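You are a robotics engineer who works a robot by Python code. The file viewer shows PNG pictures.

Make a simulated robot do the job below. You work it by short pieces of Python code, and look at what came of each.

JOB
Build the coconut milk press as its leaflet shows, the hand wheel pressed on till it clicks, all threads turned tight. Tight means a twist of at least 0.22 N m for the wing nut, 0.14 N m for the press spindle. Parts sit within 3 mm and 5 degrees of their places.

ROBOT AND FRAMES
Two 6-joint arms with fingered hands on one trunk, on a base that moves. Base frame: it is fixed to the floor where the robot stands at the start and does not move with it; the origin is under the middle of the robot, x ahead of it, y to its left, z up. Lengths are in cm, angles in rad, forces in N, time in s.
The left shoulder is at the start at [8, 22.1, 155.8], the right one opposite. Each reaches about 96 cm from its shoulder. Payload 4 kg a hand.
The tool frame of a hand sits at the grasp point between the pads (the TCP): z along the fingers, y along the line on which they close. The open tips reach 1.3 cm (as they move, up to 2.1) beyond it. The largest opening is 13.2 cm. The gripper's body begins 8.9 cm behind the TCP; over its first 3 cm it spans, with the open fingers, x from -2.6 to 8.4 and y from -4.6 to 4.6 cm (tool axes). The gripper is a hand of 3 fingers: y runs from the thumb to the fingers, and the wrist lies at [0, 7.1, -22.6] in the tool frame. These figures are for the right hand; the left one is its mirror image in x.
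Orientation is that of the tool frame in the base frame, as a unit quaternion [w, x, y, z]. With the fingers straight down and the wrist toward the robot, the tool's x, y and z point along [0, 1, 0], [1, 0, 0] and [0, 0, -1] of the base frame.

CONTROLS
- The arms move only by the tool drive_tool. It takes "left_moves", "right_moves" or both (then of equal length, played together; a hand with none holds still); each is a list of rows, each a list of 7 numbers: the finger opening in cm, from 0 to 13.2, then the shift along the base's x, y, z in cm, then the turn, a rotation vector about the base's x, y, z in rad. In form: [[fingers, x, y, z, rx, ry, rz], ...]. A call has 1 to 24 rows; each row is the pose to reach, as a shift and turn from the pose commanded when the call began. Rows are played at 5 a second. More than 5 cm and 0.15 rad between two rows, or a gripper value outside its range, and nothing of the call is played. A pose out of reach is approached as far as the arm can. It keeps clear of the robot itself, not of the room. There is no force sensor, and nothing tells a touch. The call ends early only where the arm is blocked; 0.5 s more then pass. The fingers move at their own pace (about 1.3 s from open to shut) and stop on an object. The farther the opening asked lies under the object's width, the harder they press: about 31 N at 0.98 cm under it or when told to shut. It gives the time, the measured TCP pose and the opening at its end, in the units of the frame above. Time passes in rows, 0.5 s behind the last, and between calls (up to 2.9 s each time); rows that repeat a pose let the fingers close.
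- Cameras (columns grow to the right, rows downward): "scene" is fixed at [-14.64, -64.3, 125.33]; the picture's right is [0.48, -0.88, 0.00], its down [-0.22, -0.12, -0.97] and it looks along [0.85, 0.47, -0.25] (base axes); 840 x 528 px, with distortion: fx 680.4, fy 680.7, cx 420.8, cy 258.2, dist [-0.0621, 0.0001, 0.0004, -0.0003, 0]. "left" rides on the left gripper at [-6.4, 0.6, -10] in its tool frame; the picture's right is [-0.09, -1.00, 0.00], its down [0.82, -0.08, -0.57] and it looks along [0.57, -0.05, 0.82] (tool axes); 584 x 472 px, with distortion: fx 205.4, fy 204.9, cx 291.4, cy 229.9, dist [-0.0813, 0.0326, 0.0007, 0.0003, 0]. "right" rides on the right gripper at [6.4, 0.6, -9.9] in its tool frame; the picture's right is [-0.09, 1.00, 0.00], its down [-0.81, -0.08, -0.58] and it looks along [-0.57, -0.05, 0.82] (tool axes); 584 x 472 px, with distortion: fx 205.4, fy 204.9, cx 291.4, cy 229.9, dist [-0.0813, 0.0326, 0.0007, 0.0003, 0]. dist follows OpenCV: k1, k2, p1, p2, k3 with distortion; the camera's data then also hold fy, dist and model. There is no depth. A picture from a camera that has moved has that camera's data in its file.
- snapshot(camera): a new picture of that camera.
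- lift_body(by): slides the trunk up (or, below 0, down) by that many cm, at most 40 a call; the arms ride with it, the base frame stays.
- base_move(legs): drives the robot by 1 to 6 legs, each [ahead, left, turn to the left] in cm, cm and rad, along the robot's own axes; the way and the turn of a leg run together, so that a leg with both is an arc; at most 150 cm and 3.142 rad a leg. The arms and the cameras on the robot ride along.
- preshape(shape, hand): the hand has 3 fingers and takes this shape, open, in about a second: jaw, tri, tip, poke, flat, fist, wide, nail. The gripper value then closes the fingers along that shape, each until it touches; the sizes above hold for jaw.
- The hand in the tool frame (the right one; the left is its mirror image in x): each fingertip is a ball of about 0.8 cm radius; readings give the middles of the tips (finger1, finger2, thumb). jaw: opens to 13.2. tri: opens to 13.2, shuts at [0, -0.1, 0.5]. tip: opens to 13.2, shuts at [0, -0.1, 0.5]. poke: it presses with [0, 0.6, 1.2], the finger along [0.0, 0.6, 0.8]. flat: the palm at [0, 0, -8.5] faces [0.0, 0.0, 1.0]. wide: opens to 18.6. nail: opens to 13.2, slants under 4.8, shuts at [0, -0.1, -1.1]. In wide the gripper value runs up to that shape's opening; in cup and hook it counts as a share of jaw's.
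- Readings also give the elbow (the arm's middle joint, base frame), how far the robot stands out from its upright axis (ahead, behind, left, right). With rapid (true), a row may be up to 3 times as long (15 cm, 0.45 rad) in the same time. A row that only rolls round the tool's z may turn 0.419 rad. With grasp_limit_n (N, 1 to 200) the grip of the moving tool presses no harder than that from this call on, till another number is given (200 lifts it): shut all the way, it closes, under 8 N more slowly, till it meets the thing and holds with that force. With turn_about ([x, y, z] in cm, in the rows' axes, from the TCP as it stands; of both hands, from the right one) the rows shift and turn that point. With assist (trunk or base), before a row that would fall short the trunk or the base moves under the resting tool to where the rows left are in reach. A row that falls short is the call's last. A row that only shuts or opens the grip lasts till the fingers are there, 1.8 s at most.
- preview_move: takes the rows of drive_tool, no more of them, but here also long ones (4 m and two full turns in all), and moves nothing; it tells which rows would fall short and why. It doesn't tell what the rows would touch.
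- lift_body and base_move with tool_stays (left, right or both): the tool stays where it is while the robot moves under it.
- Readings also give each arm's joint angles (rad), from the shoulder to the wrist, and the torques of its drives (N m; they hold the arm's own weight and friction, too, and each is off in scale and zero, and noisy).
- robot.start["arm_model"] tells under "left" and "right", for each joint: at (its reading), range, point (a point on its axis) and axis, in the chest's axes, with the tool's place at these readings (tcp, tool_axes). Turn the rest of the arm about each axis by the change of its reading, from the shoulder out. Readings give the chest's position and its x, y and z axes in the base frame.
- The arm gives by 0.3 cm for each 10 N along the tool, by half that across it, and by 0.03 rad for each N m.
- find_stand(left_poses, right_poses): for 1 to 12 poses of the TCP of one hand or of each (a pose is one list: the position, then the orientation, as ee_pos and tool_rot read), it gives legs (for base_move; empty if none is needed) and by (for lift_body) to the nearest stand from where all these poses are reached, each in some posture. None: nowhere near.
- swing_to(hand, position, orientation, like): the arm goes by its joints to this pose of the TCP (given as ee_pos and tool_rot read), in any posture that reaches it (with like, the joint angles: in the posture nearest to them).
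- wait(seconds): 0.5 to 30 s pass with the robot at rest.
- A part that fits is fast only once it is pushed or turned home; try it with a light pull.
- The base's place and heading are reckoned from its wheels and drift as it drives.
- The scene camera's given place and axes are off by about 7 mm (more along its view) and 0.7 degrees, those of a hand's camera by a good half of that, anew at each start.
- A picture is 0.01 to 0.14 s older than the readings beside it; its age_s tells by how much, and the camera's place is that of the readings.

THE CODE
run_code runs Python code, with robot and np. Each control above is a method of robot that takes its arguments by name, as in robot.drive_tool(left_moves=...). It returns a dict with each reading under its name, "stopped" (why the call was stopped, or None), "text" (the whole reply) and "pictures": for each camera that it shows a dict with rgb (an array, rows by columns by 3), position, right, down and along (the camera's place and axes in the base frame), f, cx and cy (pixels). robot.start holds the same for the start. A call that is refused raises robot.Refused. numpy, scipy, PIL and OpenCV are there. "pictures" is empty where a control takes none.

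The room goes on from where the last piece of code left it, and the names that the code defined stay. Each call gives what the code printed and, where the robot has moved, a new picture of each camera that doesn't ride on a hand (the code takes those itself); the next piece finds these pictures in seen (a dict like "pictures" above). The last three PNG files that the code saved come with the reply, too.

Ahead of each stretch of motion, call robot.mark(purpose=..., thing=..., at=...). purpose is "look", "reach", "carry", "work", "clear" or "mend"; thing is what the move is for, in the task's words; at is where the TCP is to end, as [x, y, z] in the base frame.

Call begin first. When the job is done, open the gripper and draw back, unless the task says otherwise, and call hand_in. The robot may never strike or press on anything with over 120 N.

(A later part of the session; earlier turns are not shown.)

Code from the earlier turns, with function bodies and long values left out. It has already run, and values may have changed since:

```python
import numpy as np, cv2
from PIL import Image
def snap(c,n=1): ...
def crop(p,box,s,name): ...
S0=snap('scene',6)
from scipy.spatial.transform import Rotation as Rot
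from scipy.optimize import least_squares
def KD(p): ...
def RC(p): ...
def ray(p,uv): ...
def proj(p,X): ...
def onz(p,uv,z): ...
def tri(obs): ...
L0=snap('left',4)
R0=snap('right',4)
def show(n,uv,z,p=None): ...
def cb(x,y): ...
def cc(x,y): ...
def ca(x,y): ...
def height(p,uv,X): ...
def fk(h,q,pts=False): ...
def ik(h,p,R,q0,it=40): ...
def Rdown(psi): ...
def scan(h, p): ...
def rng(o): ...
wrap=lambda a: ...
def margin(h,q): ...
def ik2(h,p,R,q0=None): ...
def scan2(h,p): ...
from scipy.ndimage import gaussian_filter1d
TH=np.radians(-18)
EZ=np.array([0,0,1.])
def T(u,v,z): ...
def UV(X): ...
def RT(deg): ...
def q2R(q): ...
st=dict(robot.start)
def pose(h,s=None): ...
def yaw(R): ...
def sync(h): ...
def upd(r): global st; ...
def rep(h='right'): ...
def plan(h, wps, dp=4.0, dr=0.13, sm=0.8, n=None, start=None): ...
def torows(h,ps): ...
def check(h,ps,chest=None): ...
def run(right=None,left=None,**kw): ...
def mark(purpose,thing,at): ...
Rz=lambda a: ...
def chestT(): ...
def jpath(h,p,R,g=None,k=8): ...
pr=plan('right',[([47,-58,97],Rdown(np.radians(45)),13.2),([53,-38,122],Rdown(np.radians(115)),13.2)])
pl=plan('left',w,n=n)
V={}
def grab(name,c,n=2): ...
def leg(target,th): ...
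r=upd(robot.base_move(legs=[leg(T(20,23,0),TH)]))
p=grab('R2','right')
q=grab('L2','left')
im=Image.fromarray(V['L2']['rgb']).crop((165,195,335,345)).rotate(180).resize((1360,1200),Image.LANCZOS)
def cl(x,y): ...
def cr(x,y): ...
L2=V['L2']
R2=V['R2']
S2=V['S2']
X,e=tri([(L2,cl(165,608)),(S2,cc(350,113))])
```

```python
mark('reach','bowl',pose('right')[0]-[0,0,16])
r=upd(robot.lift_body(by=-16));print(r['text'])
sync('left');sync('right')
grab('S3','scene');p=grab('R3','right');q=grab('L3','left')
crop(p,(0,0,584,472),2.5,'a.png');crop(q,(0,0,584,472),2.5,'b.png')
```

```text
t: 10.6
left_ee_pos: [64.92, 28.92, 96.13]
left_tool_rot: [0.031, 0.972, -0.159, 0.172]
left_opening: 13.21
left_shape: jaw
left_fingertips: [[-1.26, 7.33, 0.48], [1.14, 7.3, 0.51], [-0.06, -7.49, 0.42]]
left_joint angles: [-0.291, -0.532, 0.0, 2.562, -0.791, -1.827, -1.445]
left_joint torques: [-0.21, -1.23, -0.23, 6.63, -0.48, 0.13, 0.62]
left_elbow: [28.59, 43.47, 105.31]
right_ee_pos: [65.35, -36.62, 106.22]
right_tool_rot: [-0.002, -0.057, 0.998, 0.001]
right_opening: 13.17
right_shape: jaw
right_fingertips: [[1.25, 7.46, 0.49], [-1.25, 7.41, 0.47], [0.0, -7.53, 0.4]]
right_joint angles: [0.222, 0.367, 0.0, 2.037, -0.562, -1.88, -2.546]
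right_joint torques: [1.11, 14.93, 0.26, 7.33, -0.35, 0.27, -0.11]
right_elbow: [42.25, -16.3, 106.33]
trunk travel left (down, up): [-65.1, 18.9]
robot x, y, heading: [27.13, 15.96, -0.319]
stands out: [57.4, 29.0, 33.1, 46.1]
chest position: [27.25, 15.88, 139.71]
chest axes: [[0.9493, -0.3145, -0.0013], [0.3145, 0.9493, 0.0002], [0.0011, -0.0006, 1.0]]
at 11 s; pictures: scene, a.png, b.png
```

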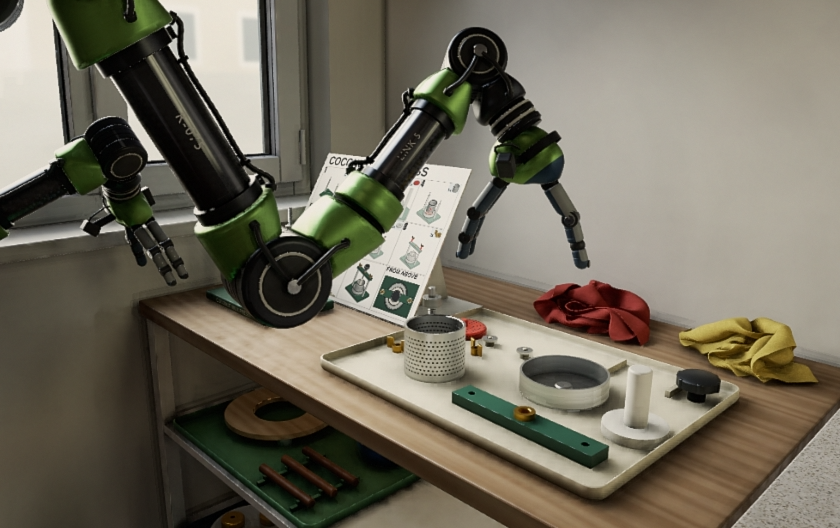

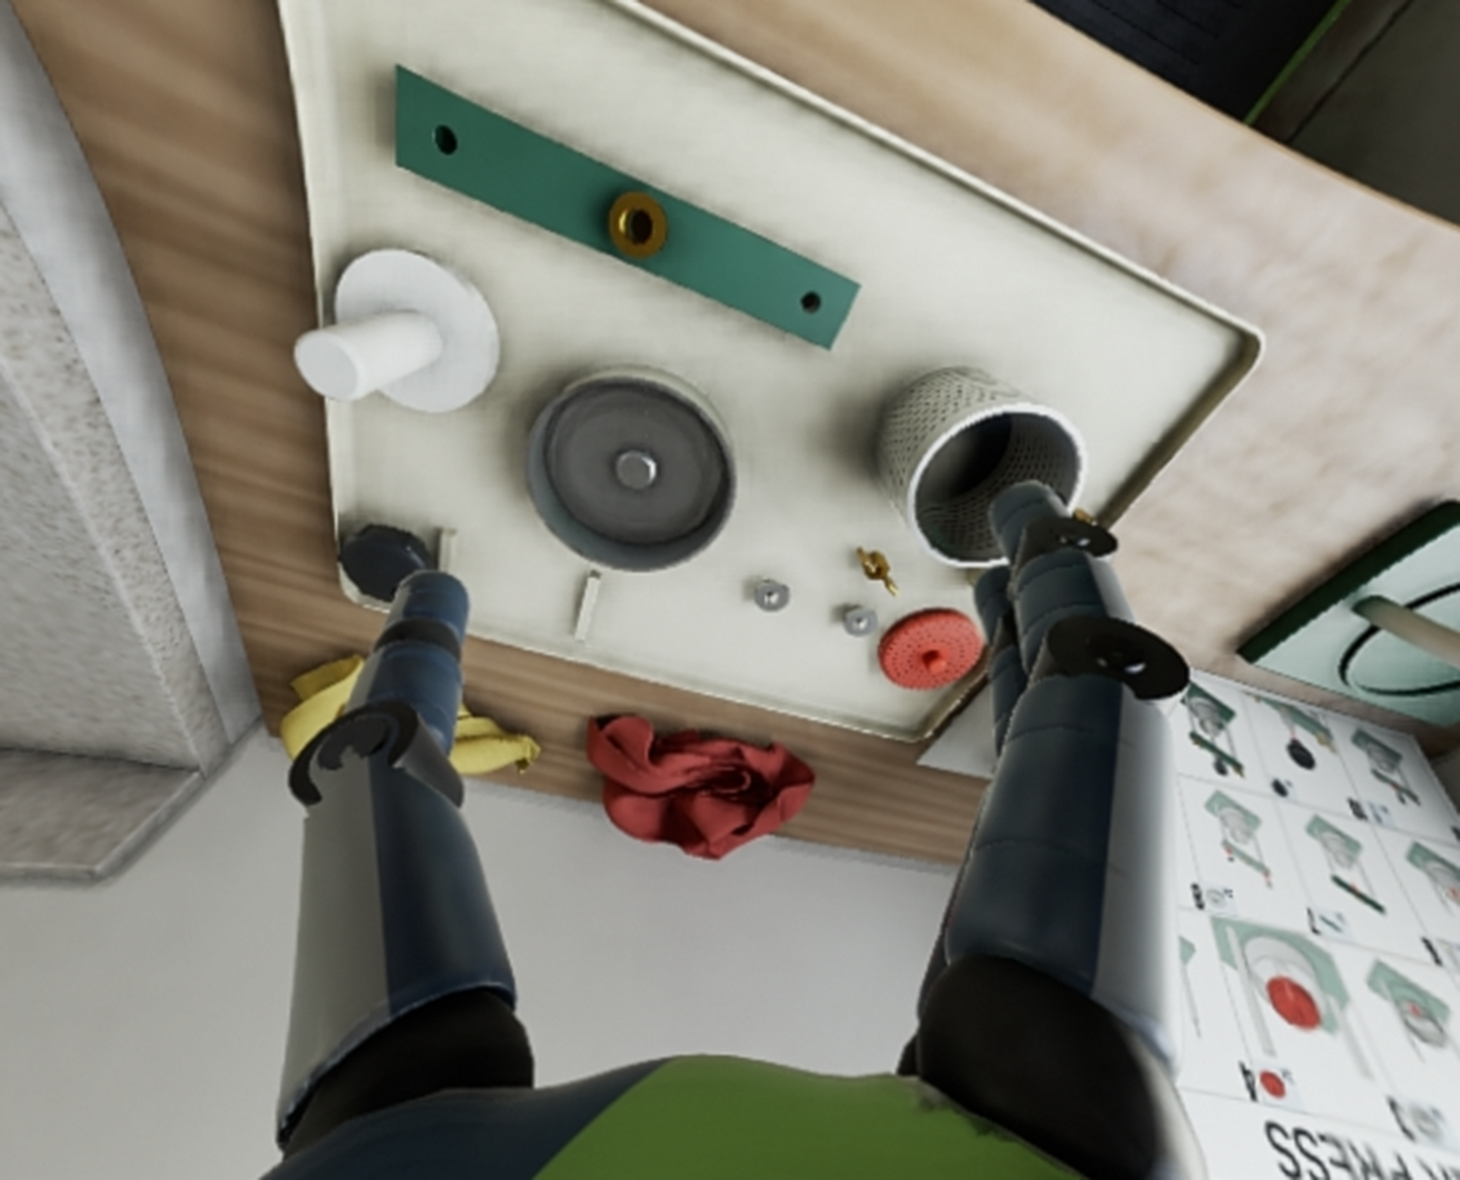

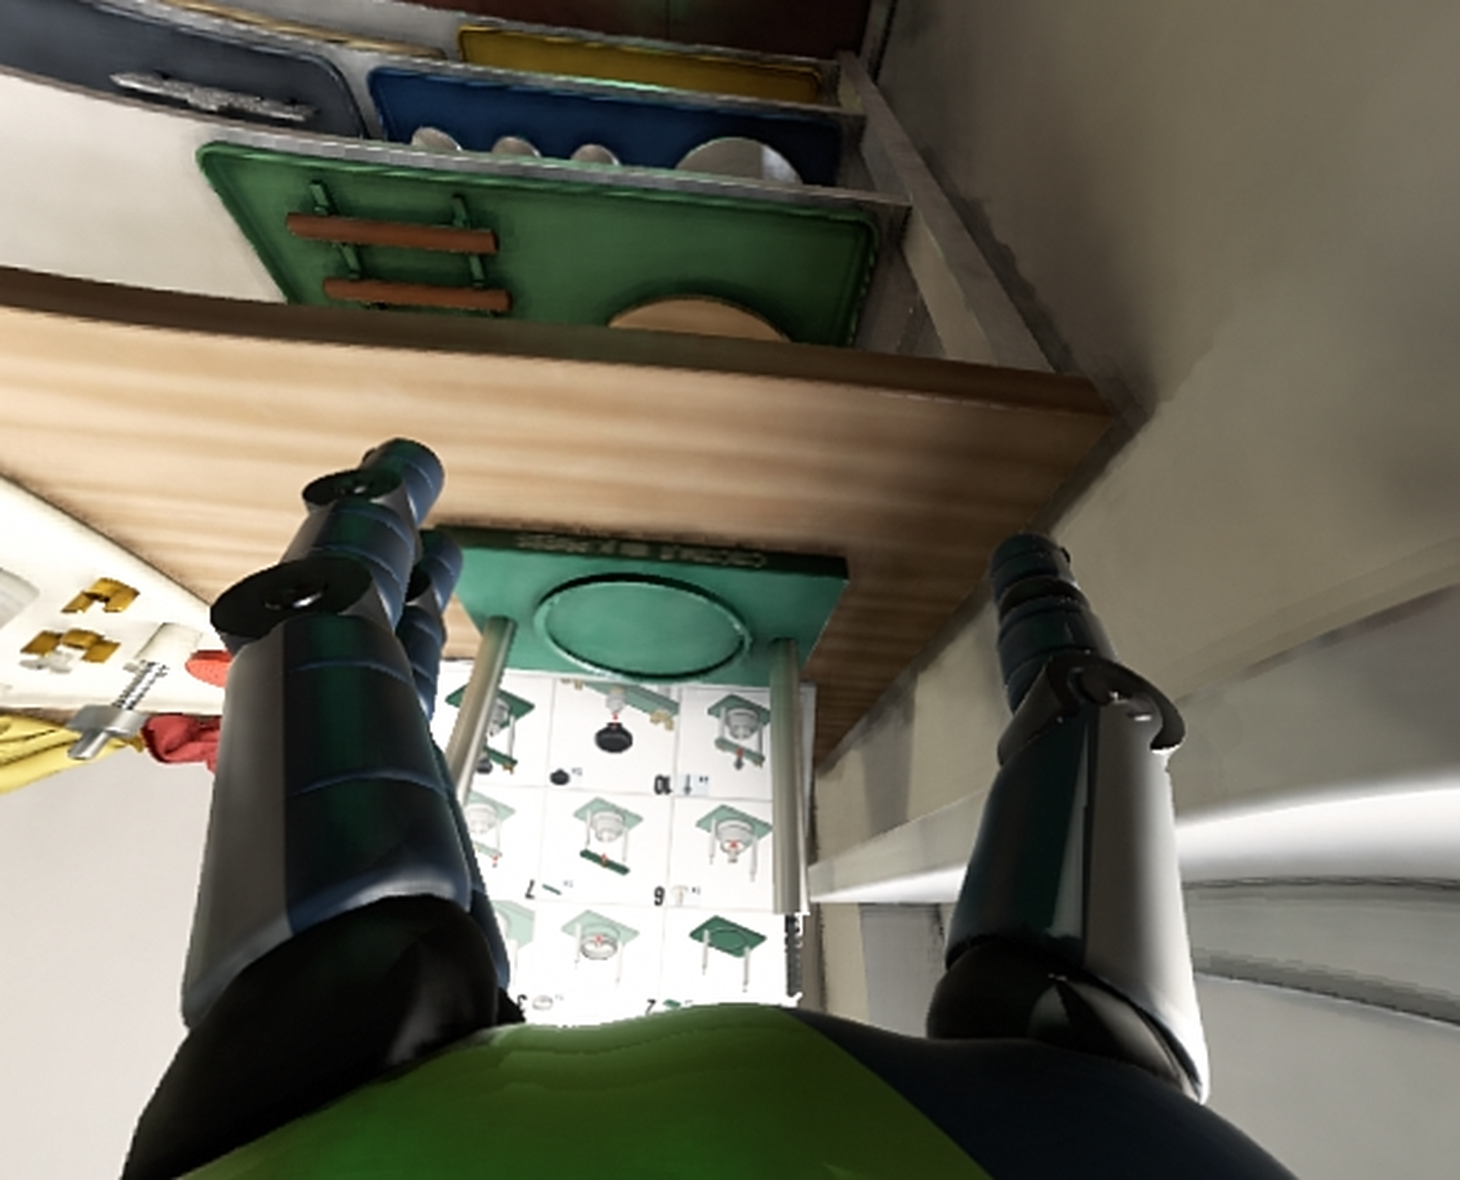

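```python
R3=V['R3'];L3=V['L3'];S3=V['S3']
c25=lambda x,y:(x/2.5-.5,y/2.5-.5)
c2=lambda x,y:(x/2-.5,y/2-.5)
cs=lambda x,y:(x/3.6-.5,130+y/3.6-.5)
OBS={
'h1':{'R2':cr(853,427),'R3':c25(810.5,301),'S2':cb(427,517)},
'h2':{'R2':cr(301,181),'R3':c25(444,139),'S2':cb(904,731)},
'boss':{'R2':cr(588,308),'R3':c25(637,226),'S2':cb(650,590)},
'bc1':{'R2':cr(246,86),'R3':c25(396,64),'S2':cb(926,783)},
'bc2':{'R2':cr(228,216),'R3':c25(396,165),'S2':cb(1001,743)},
'bc3':{'R2':cr(931,402),'R3':c25(860,286),'S2':cb(345,516)},
'bc4':{'R2':cr(886,504),'R3':c25(831,350),'S2':cb(420,483)},
'plunger':{'R2':cr(138,507),'R3':c25(327,365),'S2':cb(1137,416)},
'washer2':{'R2':cr(802,950),'R3':c25(771.5,596),'S2':cb(650,335)},
'washer1':{'R2':cr(958,1002),'R3':c25(859,621),'S2':cb(506,287)},
'bowlboss':{'R2':cr(571,714),'R3':c25(635,469),'S2':cb(812,482)},
'spindle':{'R2':cr(1248,1010),'S2':cb(259,71),'L3':c25(83,754)},
'studR':{'L2':cl(1090,675),'S2':cc(698,196)},
'studL':{'L2':cl(165,608),'S2':cc(350,113)},
'pl_nl':{'L2':c2(658,314),'L3':c25(848,578),'S2':cc(113,786)},
'pl_nr':{'L2':c2(413,293),'S2':cc(520,962)},
'pl_fr':{'R2':c2(900,445),'R3':c25(1250,662),'S2':cc(1008,848)},
'ring':{'L2':c2(535,361),'L3':c25(642,628),'S2':cc(546,793),'R2':c2(1008,423)},
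'leaf_red':{'L2':cl(1020,375),'S2':ca(873,380),'R3':c25(1294,1002)},
'leaf_wheel':{'L2':cl(633,912),'L3':c25(613,739),'S2':ca(414,880),'R3':c25(1301,754)},
'leaf_tl':{'L2':cl(160,58),'S2':ca(413,55),'R2':c2(1092,736)},
'tab_nl':{'L2':c2(802,200),'L3':c25(1116,417),'S2':cs(500,616)},
}
MOUNT={'right':np.zeros(6),'left':np.zeros(6),'scene':np.zeros(6)}
VC={}
def cor(p,m=None,d=None):
    # corrected camera; m mount correction in camera axes, d view correction in base axes
    m=MOUNT[p['cam']] if m is None else m
    R=RC(p);q=dict(p);pos=np.array(p['position'])+R@m[:3];R=R@Rot.from_rotvec(m[3:]).as_matrix()
    if d is not None: pos=pos+d[:3];R=Rot.from_rotvec(d[3:]).as_matrix()@R
    q['position']=pos;q['right'],q['down'],q['along']=R.T;return q
def ba(OBS,verbose=True):
    views=sorted({v for o in OBS.values() for v in o});hv=[v for v in views if V[v]['cam']!='scene'];names=list(OBS)
    X0=np.array([tri([(cor(V[v]),uv) for v,uv in OBS[n].items()])[0] for n in names])
    def un(x):
        M={'right':x[0:6],'left':x[6:12],'scene':x[12:18]};D={v:x[18+6*i:24+6*i] for i,v in enumerate(hv)}
        return M,D,x[18+6*len(hv):].reshape(-1,3)
    def f(x):
        M,D,X=un(x);r=[]
        for v in views:
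            c=cor(V[v],M[V[v]['cam']],D.get(v));ii=[i for i,n in enumerate(names) if v in OBS[n]]
            r.append(((proj(c,X[ii])-np.array([OBS[names[i]][v] for i in ii]))/.5).ravel())
        r+=[M['right']/np.r_[[.25]*3,[.005]*3],M['left']/np.r_[[.25]*3,[.005]*3],M['scene']/np.r_[[2]*3,[.02]*3]]
        r+=[D[v]/np.r_[[.1]*3,[.003]*3] for v in hv]
        return np.concatenate(r)
    s=least_squares(f,np.r_[MOUNT['right'],MOUNT['left'],MOUNT['scene'],np.zeros(6*len(hv)),X0.ravel()],loss='soft_l1',x_scale='jac')
    M,D,X=un(s.x);MOUNT.update(M);VC.update(D)
    if verbose:
        for k in M: print(k,M[k][:3],np.degrees(M[k][3:]))
        for k in D: print(k,D[k][:3],np.degrees(D[k][3:]))
        for i,n in enumerate(names): print(n,UV(X[i]),{v:tuple(np.round(proj(cor(V[v],None,D.get(v)),X[i])-uv,1).tolist()) for v,uv in OBS[n].items()})
    return dict(zip(names,X))
PT=ba(OBS)
def C_(n): return cor(V[n],None,VC.get(n))
def tips(h,s):
    p,R=pose(h,s);return p+np.array(s[h+'_fingertips'])@R.T
def overlay(c,box,s,name,curves=(),pts=(),gamma=1,rot=0):
    rgb=(255*(c['rgb']/255.)**gamma).astype(np.uint8)
    im=Image.fromarray(rgb).crop(box);a=np.array(im.resize((int(im.width*s),int(im.height*s)),Image.BICUBIC))
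    f=lambda uv:((np.array(uv)+.5-box[:2])*s-.5)
    for X in curves:
        for q in f(proj(c,np.array(X))): cv2.circle(a,tuple(int(round(t)) for t in q),1,(255,0,255),-1)
    for X in pts:
        q=f(proj(c,X) if len(X)==3 else X);cv2.drawMarker(a,tuple(int(round(t)) for t in q),(255,255,0),cv2.MARKER_CROSS,9,1)
    im=Image.fromarray(a)
    if rot: im=im.rotate(rot)
    if name: im.save(name)
    return im
def circ(c,r,n=48,N=EZ):
    N=np.array(N,float);N/=np.linalg.norm(N);a=np.cross(N,[1,0,0] if abs(N[0])<.9 else [0,1,0]);a/=np.linalg.norm(a);b=np.cross(N,a)
    t=np.linspace(0,2*np.pi,n,endpoint=False);return np.array(c)+r*(np.cos(t)[:,None]*a+np.sin(t)[:,None]*b)
def balls(c,P,r=.8): return [circ(x,r,24,x-c['position']) for x in P]
c=C_('R3');overlay(c,(110,170,480,330),4,'a.png',balls(c,tips('right',V['R3']['st'])),gamma=.7)
c=C_('S3');overlay(c,(430,200,620,290),7,'b.png',balls(c,tips('right',V['S3']['st'])),gamma=.7)
```

```text
right [ 0.12 -0.15 -0.02] [ 0.04  0.14 -0.28]
left [-0.07  0.12  0.08] [ 0.06 -0.04  0.06]
scene [ 1.22 -0.67  0.57] [ 0.58  0.72 -0.11]
L2 [ 0.   -0.    0.02] [0.05 0.01 0.02]
L3 [ 0.01 -0.01 -0.02] [-0.03  0.   -0.05]
R2 [-0.02  0.04  0.07] [-0.06  0.06  0.03]
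R3 [ 0.   -0.02 -0.09] [ 0.06 -0.05  0.05]
h1 [ 68.77 -11.92  87.68] {'R2': (0.2, -0.1), 'R3': (-0.1, 0.1), 'S2': (-0.0, -0.0)}
h2 [ 68.09 -29.63  87.66] {'R2': (0.1, -0.0), 'R3': (-0.1, 0.0), 'S2': (-0.0, 0.0)}
boss [ 68.47 -20.75  88.48] {'R2': (-0.2, 0.1), 'R3': (-0.1, -0.0), 'S2': (-0.2, 0.0)}
bc1 [ 66.34 -31.48  87.6 ] {'R2': (0.1, -0.5), 'R3': (0.2, 0.1), 'S2': (0.4, -0.1)}
bc2 [ 69.69 -31.66  87.51] {'R2': (-0.2, 0.2), 'R3': (0.4, -0.3), 'S2': (0.2, -0.1)}
bc3 [67.29 -9.85 87.49] {'R2': (0.1, -0.0), 'R3': (-0.0, 0.0), 'S2': (0.1, 0.0)}
bc4 [70.55 -9.99 87.64] {'R2': (0.3, 0.2), 'R3': (-0.5, -0.1), 'S2': (-0.2, -0.1)}
plunger [ 76.92 -30.9   94.46] {'R2': (-0.4, 0.3), 'R3': (-0.1, 0.0), 'S2': (-0.4, 0.2)}
washer2 [86.77 -6.68 87.32] {'R2': (-0.0, 0.0), 'R3': (-0.0, -0.0), 'S2': (-0.1, 0.0)}
washer1 [86.81  0.25 87.28] {'R2': (0.0, -0.0), 'R3': (-0.1, 0.0), 'S2': (-0.1, 0.0)}
bowlboss [ 80.77 -17.96  87.07] {'R2': (-0.1, -0.3), 'R3': (0.1, 0.2), 'S2': (0.0, 0.0)}
spindle [79.98  6.8  95.79] {'R2': (1.4, 0.4), 'S2': (0.3, 0.3), 'L3': (-0.1, -0.1)}
studR [ 72.33  34.54 105.85] {'L2': (0.0, -0.2), 'S2': (0.1, -0.3)}
studL [ 72.51  52.22 105.88] {'L2': (-0.0, 0.1), 'S2': (-0.1, 0.2)}
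pl_nl [65.05 54.2  87.69] {'L2': (0.4, 0.2), 'L3': (-0.3, -0.7), 'S2': (0.0, -0.6)}
pl_nr [64.91 32.57 87.8 ] {'L2': (-0.1, 0.4), 'S2': (-0.3, 0.3)}
pl_fr [79.9  32.65 87.59] {'R2': (-0.4, 0.0), 'R3': (0.0, -0.0), 'S2': (-0.2, -0.1)}
ring [72.03 43.1  87.92] {'L2': (-0.3, 2.0), 'L3': (0.2, 0.7), 'S2': (-0.7, 2.4), 'R2': (-0.2, -1.0)}
leaf_red [ 93.17  30.31 105.71] {'L2': (0.0, -0.2), 'S2': (0.0, -0.4), 'R3': (-0.0, -0.1)}
leaf_wheel [84.86 40.37 91.07] {'L2': (-0.2, -0.5), 'L3': (0.3, -0.1), 'S2': (0.9, -0.1), 'R3': (0.2, -0.0)}
leaf_tl [ 97.15  56.43 112.47] {'L2': (-0.0, -0.0), 'S2': (-0.0, 0.1), 'R2': (0.0, 0.1)}
tab_nl [55.11 63.02 85.83] {'L2': (0.1, -0.4), 'L3': (-0.0, 0.1), 'S2': (0.3, 0.0)}
at 11 s; pictures: a.png, b.png
```

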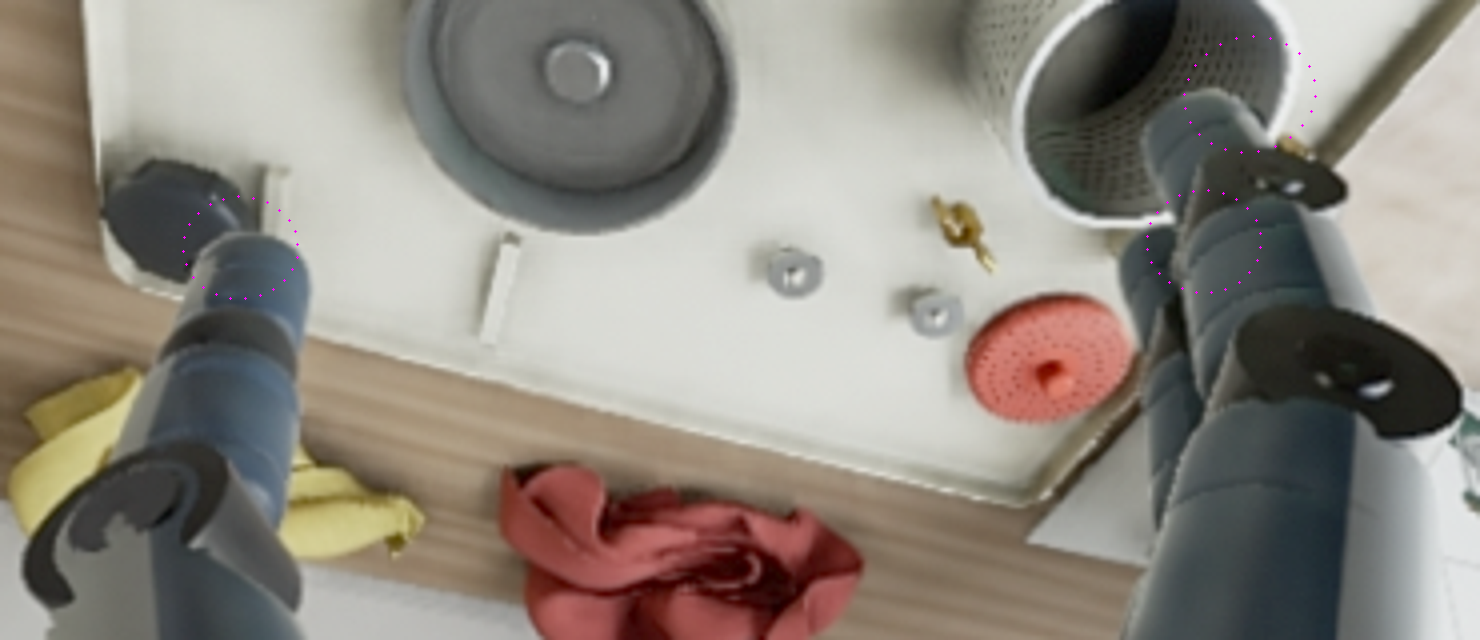

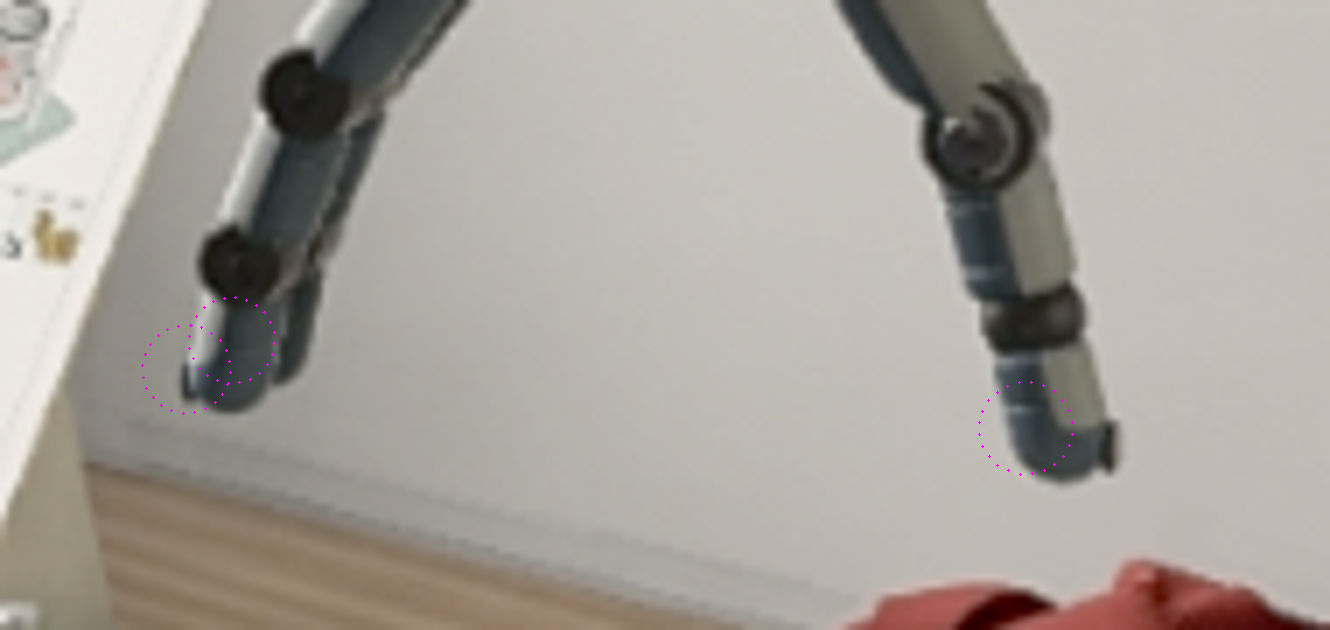

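```python
from scipy.ndimage import map_coordinates, gaussian_filter
def edges(c,X,w=3,mask=None,closed=True,minG=4,pol=0):
    # X: 3D curve points; returns edge pixels, normals, indexes
    uv=proj(c,X);t=(np.roll(uv,-1,0)-np.roll(uv,1,0)) if closed else np.gradient(uv,axis=0)
    t/=np.linalg.norm(t,axis=1)[:,None];n=np.c_[t[:,1],-t[:,0]]
    if closed and np.mean(np.sum(n*(uv-uv.mean(0)),1))<0:n=-n
    img=c['rgb'].astype(float);s=np.arange(-w-1,w+1.01,.1);E=[];N=[];I=[]
    H,W=img.shape[:2]
    for i in range(len(uv)):
        if mask is not None and not mask[i]: continue
        if not(w+2<uv[i,0]<W-w-3 and w+2<uv[i,1]<H-w-3): continue
        pr=0
        for o in (-.7,0,.7):
            q=uv[i]+s[:,None]*n[i]+o*t[i]
            pr=pr+np.array([map_coordinates(img[...,k],[q[:,1],q[:,0]],order=1) for k in range(3)])/3
        g=gaussian_filter1d(pr,5,axis=1,order=1)*10
        m=np.linalg.norm(g,axis=0)/1.73 if pol==0 else pol*g.mean(0)
        m[:10]=0;m[-10:]=0;j=np.argmax(m)
        if m[j]>minG and 10<j<len(s)-11: E.append(uv[i]+s[j]*n[i]);N.append(n[i]);I.append(i)
    return np.array(E),np.array(N),np.array(I,int)
def fitball(c,uv,dist,ang,w=3,r=.8,fixr=False):
    # ang: (centre deg in picture, half width)
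    d=ray(c,uv)
    for it in range(3):
        Xc=c['position']+d*dist;X=circ(Xc,r,72,d);q=proj(c,X)-proj(c,Xc)
        mk=np.abs(wrap(np.arctan2(q[:,1],q[:,0])-np.radians(ang[0])))<np.radians(ang[1])
        E,N,I=edges(c,X,w,mk);D=ray(c,E)
        f=lambda x:np.r_[(np.arccos(D@ray(c,x[:2]))-np.arcsin(x[2]/dist))*c['f'],(x[2]-.8)*(300 if fixr else 3)]
        s=least_squares(f,np.r_[proj(c,Xc),r],loss='soft_l1',f_scale=.3);d=ray(c,s.x[:2]);r=s.x[2];w=2
    return s.x,E,np.std(s.fun)
ims=[]
for v,h,lst in [('R3','right',[(0,(411,207),(-130,75)),(1,(403,239),(-160,50)),(2,(173,241),(-70,85))]),('L3','left',[(0,(161,190),(-50,80)),(1,(171,225),(-20,55)),(2,(411,227),(-110,80))])]:
    c=C_(v);TP=tips(h,V[v]['st'])
    for i,uv,ang in lst:
        x,E,sd=fitball(c,uv,np.linalg.norm(TP[i]-c['position']),ang);print(v,i,x,sd,'pred',proj(c,TP[i]))
        b=(int(x[0])-25,int(x[1])-25,int(x[0])+25,int(x[1])+25)
        Xc=c['position']+ray(c,x[:2])*np.linalg.norm(TP[i]-c['position'])
        ims.append(overlay(c,b,9,None,balls(c,[Xc],x[2]),E[::3],gamma=.6))
def sheet(ims,cols,name):
    w=max(i.width for i in ims);h=max(i.height for i in ims);o=Image.new('RGB',(w*cols,h*((len(ims)+cols-1)//cols)))
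    for k,i in enumerate(ims):o.paste(i,((k%cols)*w,(k//cols)*h))
    o.save(name)
sheet(ims,3,'a.png')
```

```text
R3 0 [410.12 206.12   0.82] 0.20208748618277925 pred [421.48 193.27]
R3 1 [403.61 238.17   0.85] 0.3357392817912968 pred [410.15 229.95]
R3 2 [171.81 241.65   0.88] 0.44747515973565105 pred [170.07 231.47]
L3 0 [161.59 189.59   0.77] 0.13430975519766294 pred [164.5  187.02]
L3 1 [166.18 222.94   1.03] 0.44144986060982755 pred [174.95 223.01]
L3 2 [410.32 226.33   0.82] 0.2342072773934301 pred [414.93 226.05]
at 11 s; pictures: a.png
```

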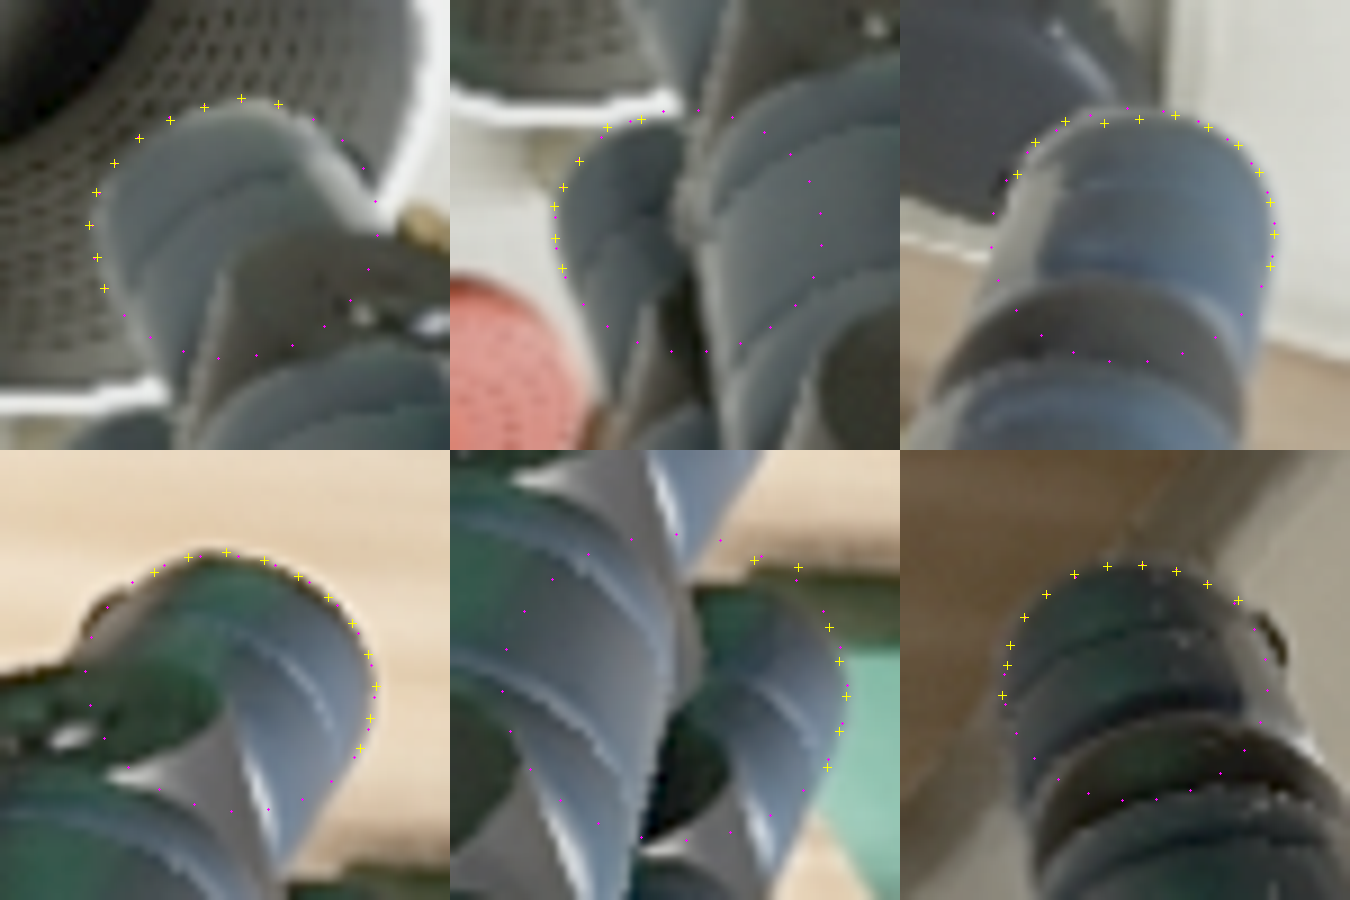

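```python
TOBS=[]  # (camera view, hand, hand's view name/pose, point in tool, pixel, sigma)
for v,h,lst in [('R2','right',[(0,(410,206),(-130,75)),(1,(403,238),(-160,50)),(2,(172,241),(-50,65))]),('L2','left',[(0,(161,190),(-50,80)),(1,(170,224),(-20,55)),(2,(410,227),(-110,80))])]:
    c=C_(v);TP=tips(h,V[v]['st'])
    for i,uv,ang in lst:
        x,E,sd=fitball(c,uv,np.linalg.norm(TP[i]-c['position']),ang,fixr=True,w=2);print(v,i,x,sd)
        TOBS.append((v,h,np.array(V[v]['st'][h+'_fingertips'][i]),x[:2],1.0))
c7=lambda x,y:(430+x/7-.5,200+y/7-.5)
SOBS=[('S3','R3',np.array(st['right_fingertips'][0]),c7(232,372)),('S3','R3',np.array(st['right_fingertips'][2]),c7(1058,440)),
      ('S2','L2',np.array(st['left_fingertips'][0]),cs(587,196)),('S2','L2',np.array(st['left_fingertips'][1]),cs(634,176))]
OBS['ring'].pop('L2');OBS['ring'].pop('S2')
def ba(OBS,verbose=1,sigp=.1,sigr=.003):
    views=sorted({v for o in OBS.values() for v in o});hv=[v for v in views if V[v]['cam']!='scene'];names=list(OBS)
    X0=np.array([tri([(cor(V[v]),uv) for v,uv in OBS[n].items()])[0] for n in names])
    def un(x):
        M={'right':x[0:6],'left':x[6:12],'scene':x[12:18]};D={v:x[18+6*i:24+6*i] for i,v in enumerate(hv)}
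        return M,D,x[18+6*len(hv):].reshape(-1,3)
    def ft(M,D):
        r=[]
        for v,h,pt,uv,sg in TOBS:
            p,R=V[v]['tool'];r.append((proj(cor(V[v],M[h]),p+R@pt)-uv)/sg)
        for s,v,pt,uv in SOBS:
            p,R=V[v]['tool'];r.append((proj(cor(V[s],M['scene']),p+R@pt+D[v][:3])-uv)/.8)
        return r
    def f(x):
        M,D,X=un(x);r=[]
        for v in views:
            c=cor(V[v],M[V[v]['cam']],D.get(v));ii=[i for i,n in enumerate(names) if v in OBS[n]]
            r.append(((proj(c,X[ii])-np.array([OBS[names[i]][v] for i in ii]))/.5).ravel())
        r+=ft(M,D)
        r+=[M['right']/np.r_[[.3]*3,[.005]*3],M['left']/np.r_[[.3]*3,[.005]*3],M['scene']/np.r_[[2]*3,[.02]*3]]
        r+=[D[v]/np.r_[[sigp]*3,[sigr]*3] for v in hv]
        return np.concatenate(r)
    s=least_squares(f,np.r_[MOUNT['right'],MOUNT['left'],MOUNT['scene'],np.zeros(6*len(hv)),X0.ravel()],loss='soft_l1',f_scale=2,x_scale='jac')
    M,D,X=un(s.x);MOUNT.update(M);VC.update(D)
    if verbose:
        for k in M: print(k,M[k][:3],np.degrees(M[k][3:]))
        for k in D: print(k,D[k][:3],np.degrees(D[k][3:]))
        print('tips',np.array(ft(M,D)).ravel())
        for i,n in enumerate(names): print(n,UV(X[i]),{v:tuple(np.round(proj(cor(V[v],None,D.get(v)),X[i])-uv,1).tolist()) for v,uv in OBS[n].items()})
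    return dict(zip(names,X))
PT=ba(OBS)
```

```text
R2 0 [410.79 206.73   0.8 ] 0.18605935399357218
R2 1 [402.94 238.     0.8 ] 0.2337530233321039
R2 2 [173.56 240.95   0.8 ] 0.37256629803779306
L2 0 [161.48 189.8    0.8 ] 0.14420673492737085
L2 1 [170.87 224.46   0.8 ] 0.39309315302748543
L2 2 [409.56 225.37   0.8 ] 0.29659405541748607
right [ 0.18 -0.66 -0.71] [ 0.11 -0.1   0.01]
left [ 0.08  0.02 -0.02] [-0.09 -0.34  0.28]
scene [-0.04 -0.36  0.29] [ 0.8   1.22 -0.42]
L2 [-0.01 -0.01  0.02] [0.05 0.02 0.04]
L3 [-0.03 -0.   -0.  ] [-0.13 -0.02 -0.12]
R2 [-0.02  0.07  0.05] [-0.03  0.05  0.02]
R3 [ 0.06 -0.06 -0.08] [0.22 0.05 0.02]
tips [ 0.63 -1.58 -1.2   1.1  -1.26  0.91 -0.35 -0.65  1.14 -0.2  -0.62  1.28 -2.8   0.92 -0.88 -0.04 -0.4   0.38 -0.37 -0.34]
h1 [ 67.97 -12.13  88.03] {'R2': (0.1, -0.1), 'R3': (-0.1, 0.1), 'S2': (-0.0, -0.0)}
h2 [ 67.17 -29.76  88.06] {'R2': (0.2, -0.0), 'R3': (0.0, -0.0), 'S2': (0.1, -0.0)}
boss [ 67.61 -20.93  88.85] {'R2': (-0.2, 0.2), 'R3': (0.0, -0.1), 'S2': (-0.1, 0.0)}
bc1 [ 65.42 -31.6   87.99] {'R2': (0.2, -0.5), 'R3': (0.3, 0.0), 'S2': (0.6, -0.2)}
bc2 [ 68.74 -31.79  87.92] {'R2': (-0.1, 0.2), 'R3': (0.4, -0.3), 'S2': (0.4, -0.1)}
bc3 [ 66.51 -10.05  87.82] {'R2': (0.1, 0.0), 'R3': (-0.0, -0.0), 'S2': (0.0, -0.0)}
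bc4 [ 69.76 -10.22  87.99] {'R2': (0.2, 0.2), 'R3': (-0.4, -0.1), 'S2': (-0.2, -0.1)}
plunger [ 75.94 -31.06  94.87] {'R2': (-0.2, 0.2), 'R3': (-0.1, -0.0), 'S2': (-0.2, 0.1)}
washer2 [85.86 -7.09 87.82] {'R2': (-0.1, -0.1), 'R3': (0.0, 0.1), 'S2': (-0.1, 0.0)}
washer1 [85.96 -0.19 87.77] {'R2': (-0.1, -0.1), 'R3': (-0.0, 0.2), 'S2': (-0.1, 0.0)}
bowlboss [ 79.85 -18.24  87.53] {'R2': (-0.1, -0.3), 'R3': (0.1, 0.3), 'S2': (0.0, 0.0)}
spindle [79.48  6.67 95.95] {'R2': (1.4, 1.1), 'S2': (0.4, 0.8), 'L3': (-0.3, -0.1)}
studR [ 72.01  34.55 105.94] {'L2': (0.0, -0.2), 'S2': (0.1, -0.3)}
studL [ 72.29  52.16 105.96] {'L2': (-0.0, 0.0), 'S2': (-0.0, 0.0)}
pl_nl [65.03 54.19 87.7 ] {'L2': (0.2, 0.3), 'L3': (-0.2, -0.7), 'S2': (0.1, -0.7)}
pl_nr [64.72 32.6  87.85] {'L2': (-0.1, 0.4), 'S2': (-0.3, 0.3)}
pl_fr [79.38 32.22 87.96] {'R2': (-0.5, 0.0), 'R3': (-0.1, -0.1), 'S2': (-0.5, -0.4)}
ring [71.64 43.02 88.08] {'L3': (0.2, 0.4), 'R2': (-0.2, -0.8)}
leaf_red [ 92.87  30.2  105.89] {'L2': (0.1, 0.2), 'S2': (0.2, -0.1), 'R3': (0.1, -0.2)}
leaf_wheel [84.53 40.24 91.28] {'L2': (-0.5, -0.5), 'L3': (0.5, 0.1), 'S2': (0.3, -0.1), 'R3': (0.1, -0.0)}
leaf_tl [ 96.88  56.21 112.64] {'L2': (-0.0, 0.2), 'S2': (0.0, 0.4), 'R2': (0.1, 0.1)}
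tab_nl [55.18 63.16 85.71] {'L2': (0.2, -0.3), 'L3': (-0.1, 0.1), 'S2': (0.3, -0.0)}
at 11 s; pictures: none, as the robot has not moved
```

```python
def fitcirc(views,c0,r0,ws=(4,2.5,1.5),fixz=False,fixr=False,masks=None,pol=0,n=72,cams=None,minG=4,pr=True):
    x=np.r_[c0,r0].astype(float);cams=cams or {v:C_(v) for v in views}
    for w in ws:
        X=circ(x[:3],x[3],n);dat=[]
        for v in views:
            mk=None
            if masks and v in masks:
                c=cams[v];q=proj(c,X)-proj(c,x[:3]);a=np.arctan2(q[:,1],q[:,0]);mk=np.zeros(n,bool)
                for m0,m1 in masks[v]: mk|=np.abs(wrap(a-np.radians(m0)))<np.radians(m1)
            E,N,I=edges(cams[v],X,w,mk,pol=pol[v] if isinstance(pol,dict) else pol,minG=minG)
            if len(I):dat.append((v,E,N,I))
        def f(y):
            X=circ(y[:3],y[3],n)
            return np.concatenate([np.sum((proj(cams[v],X[I])-E)*N,1) for v,E,N,I in dat]+[[(y[2]-c0[2])*(1e3 if fixz else .1),(y[3]-r0)*(1e3 if fixr else .1)]])
        s=least_squares(f,x,loss='cauchy',f_scale=.4);x=s.x
    if pr: print(' circle uvz',UV(x[:3]),'r %.2f'%x[3],'med %.2f'%np.median(np.abs(s.fun)),[len(d[3]) for d in dat])
    return x
def around(c,X,m=8):
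    q=proj(c,np.vstack(X));lo=q.min(0)-m;hi=q.max(0)+m;mid=(lo+hi)/2;h=(hi-lo).max()/2
    return (int(mid[0]-h),int(mid[1]-h),int(mid[0]-h)+int(2*h),int(mid[1]-h)+int(2*h))
def vis(v,curves,size=480,m=8,gamma=.8,pts=()):
    c=C_(v) if isinstance(v,str) else v;b=around(c,curves,m);return overlay(c,b,size/(b[2]-b[0]),None,curves,pts,gamma=gamma)
vs=['R2','R3','S2']
bowl=fitcirc(vs,np.r_[PT['bowlboss'][:2],89.5],5.5)
X,_=tri([(C_('R2'),cr(1143,712)),(C_('S2'),cb(274,228))])
basket=fitcirc(vs,X,4.1,masks={'R3':[(-120,120)]})
X,_=tri([(C_('R2'),cr(1092,1068)),(C_('R3'),c25(930,651))])
red=fitcirc(vs,X,3.5,masks={'S2':[(-20,60)]})
pld=fitcirc(vs,np.r_[PT['plunger'][:2],87.8],3.6,masks={'R2':[(0,110)],'R3':[(0,110)],'S2':[(-20,35),(200,35)]})
ims=[]
for x in (bowl,basket,red,pld):
    for v in vs: ims.append(vis(v,[circ(x[:3],x[3]),circ([x[0],x[1],86.4],x[3],24)],400))
sheet(ims,3,'a.png')
```

```text
circle uvz [ 80.11 -18.19  89.42] r 5.82 med 0.25 [65, 53, 71]
 circle uvz [72.33 -0.97 93.58] r 4.02 med 0.20 [72, 51, 72]
 circle uvz [86.96  6.71 87.64] r 4.15 med 0.33 [67, 67, 23]
 circle uvz [ 76.08 -31.02  87.86] r 3.97 med 0.15 [37, 33, 32]
at 11 s; pictures: a.png
```

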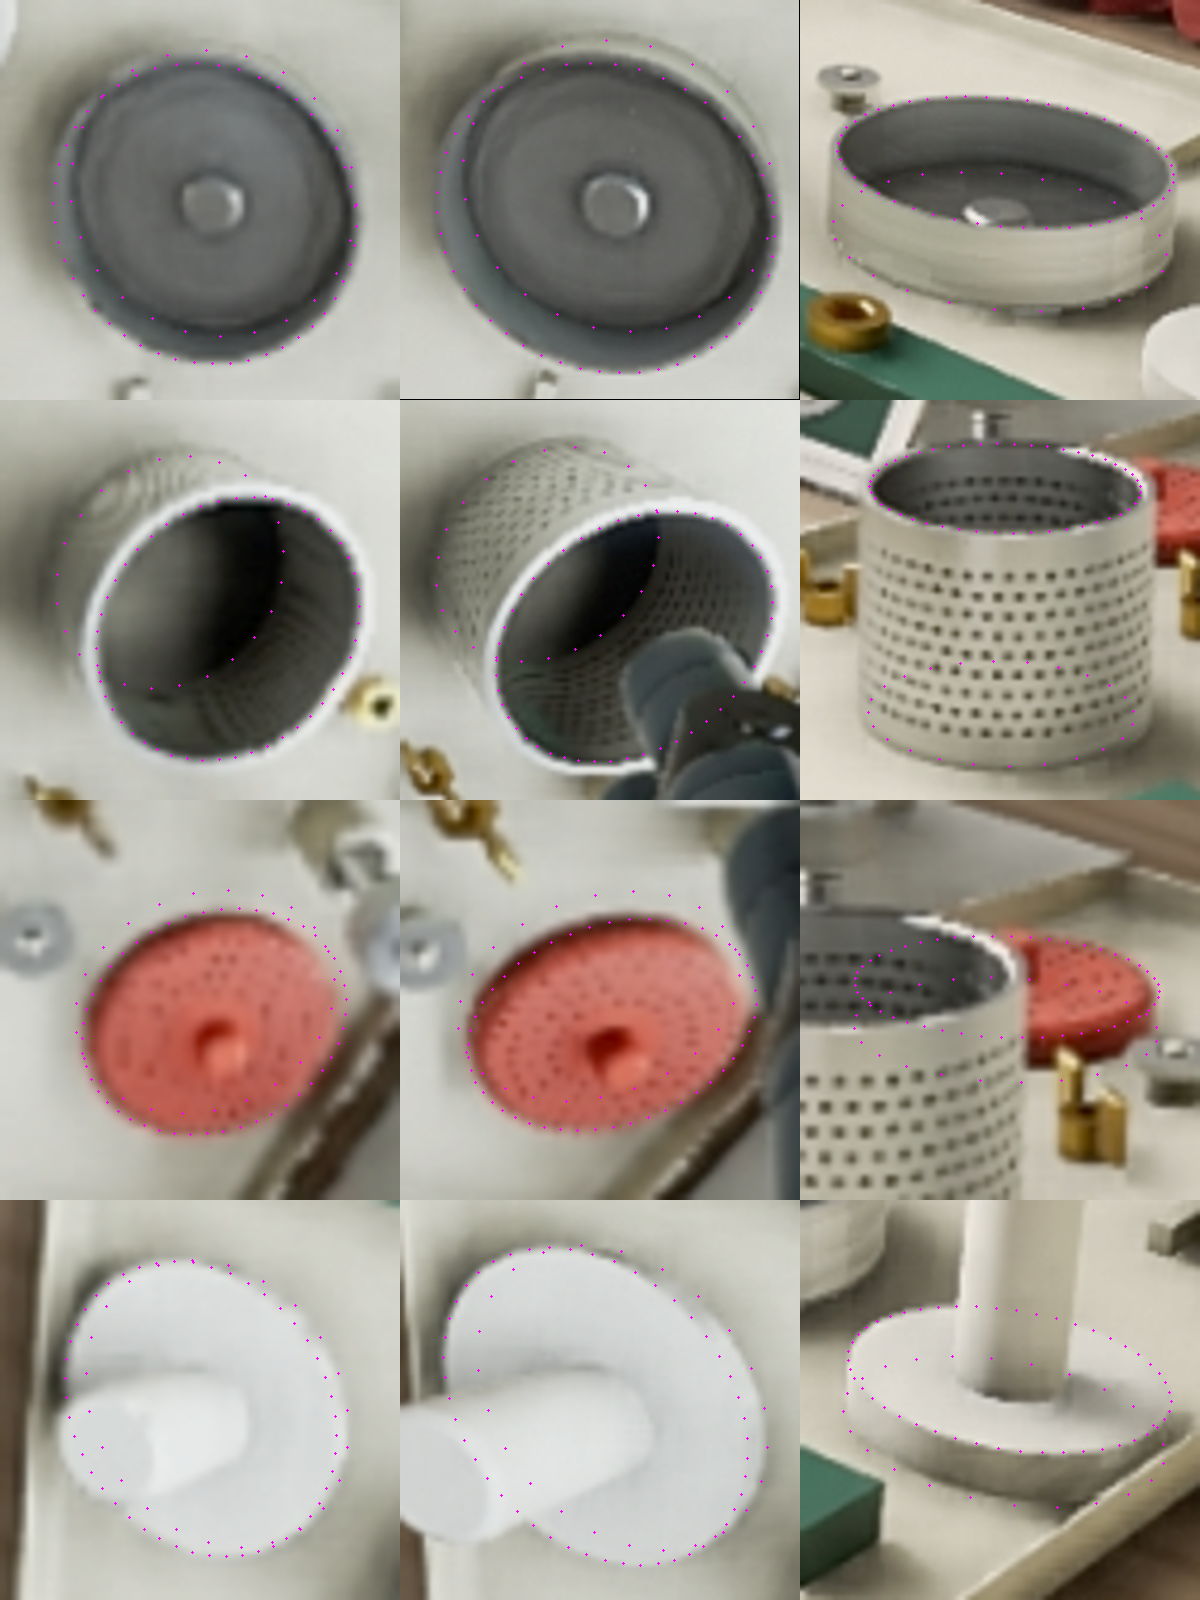

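```python
def go(h,wps,purpose=None,thing=None,dp=4.0,dr=.13,sm=.8,n=None,**kw):
    ps=plan(h,wps,dp,dr,sm,n);m,q=check(h,ps)
    if m.min()<.01: print('margin',m);raise Exception('not in reach')
    if purpose: mark(purpose,thing,ps[-1][0])
    r=run(**{h:ps},**kw);rep(h);return r
go('right',[(np.r_[bowl[:2],97],RT(125),13.2),(np.r_[bowl[:2],93],RT(125),13.2,2.5)],'reach','bowl')
grab('R4','right');grab('S4','scene')
c=C_('R4');x=fitcirc(['R4'],bowl[:3],bowl[3],fixz=True,masks={'R4':[(-90,60),(90,50)]})
overlay(c,(0,0,584,472),2.5,'a.png',[circ(bowl[:3],5.82),circ(basket[:3],basket[3])]+balls(c,tips('right',st)),[PT[k] for k in PT],gamma=.8)
```

```text
right t 12.4 uvz [ 79.96 -18.07  92.96] yaw 124.8 err [-0.16  0.12 -0.04] roterr(deg) [ 0.1   0.05 -0.2 ] open 13.17 q [ 0.28  0.34  0.    1.64 -0.42 -1.41 -2.52]
 circle uvz [ 80.11 -18.01  89.42] r 5.87 med 0.19 [34]
at 12 s; pictures: scene, a.png
```

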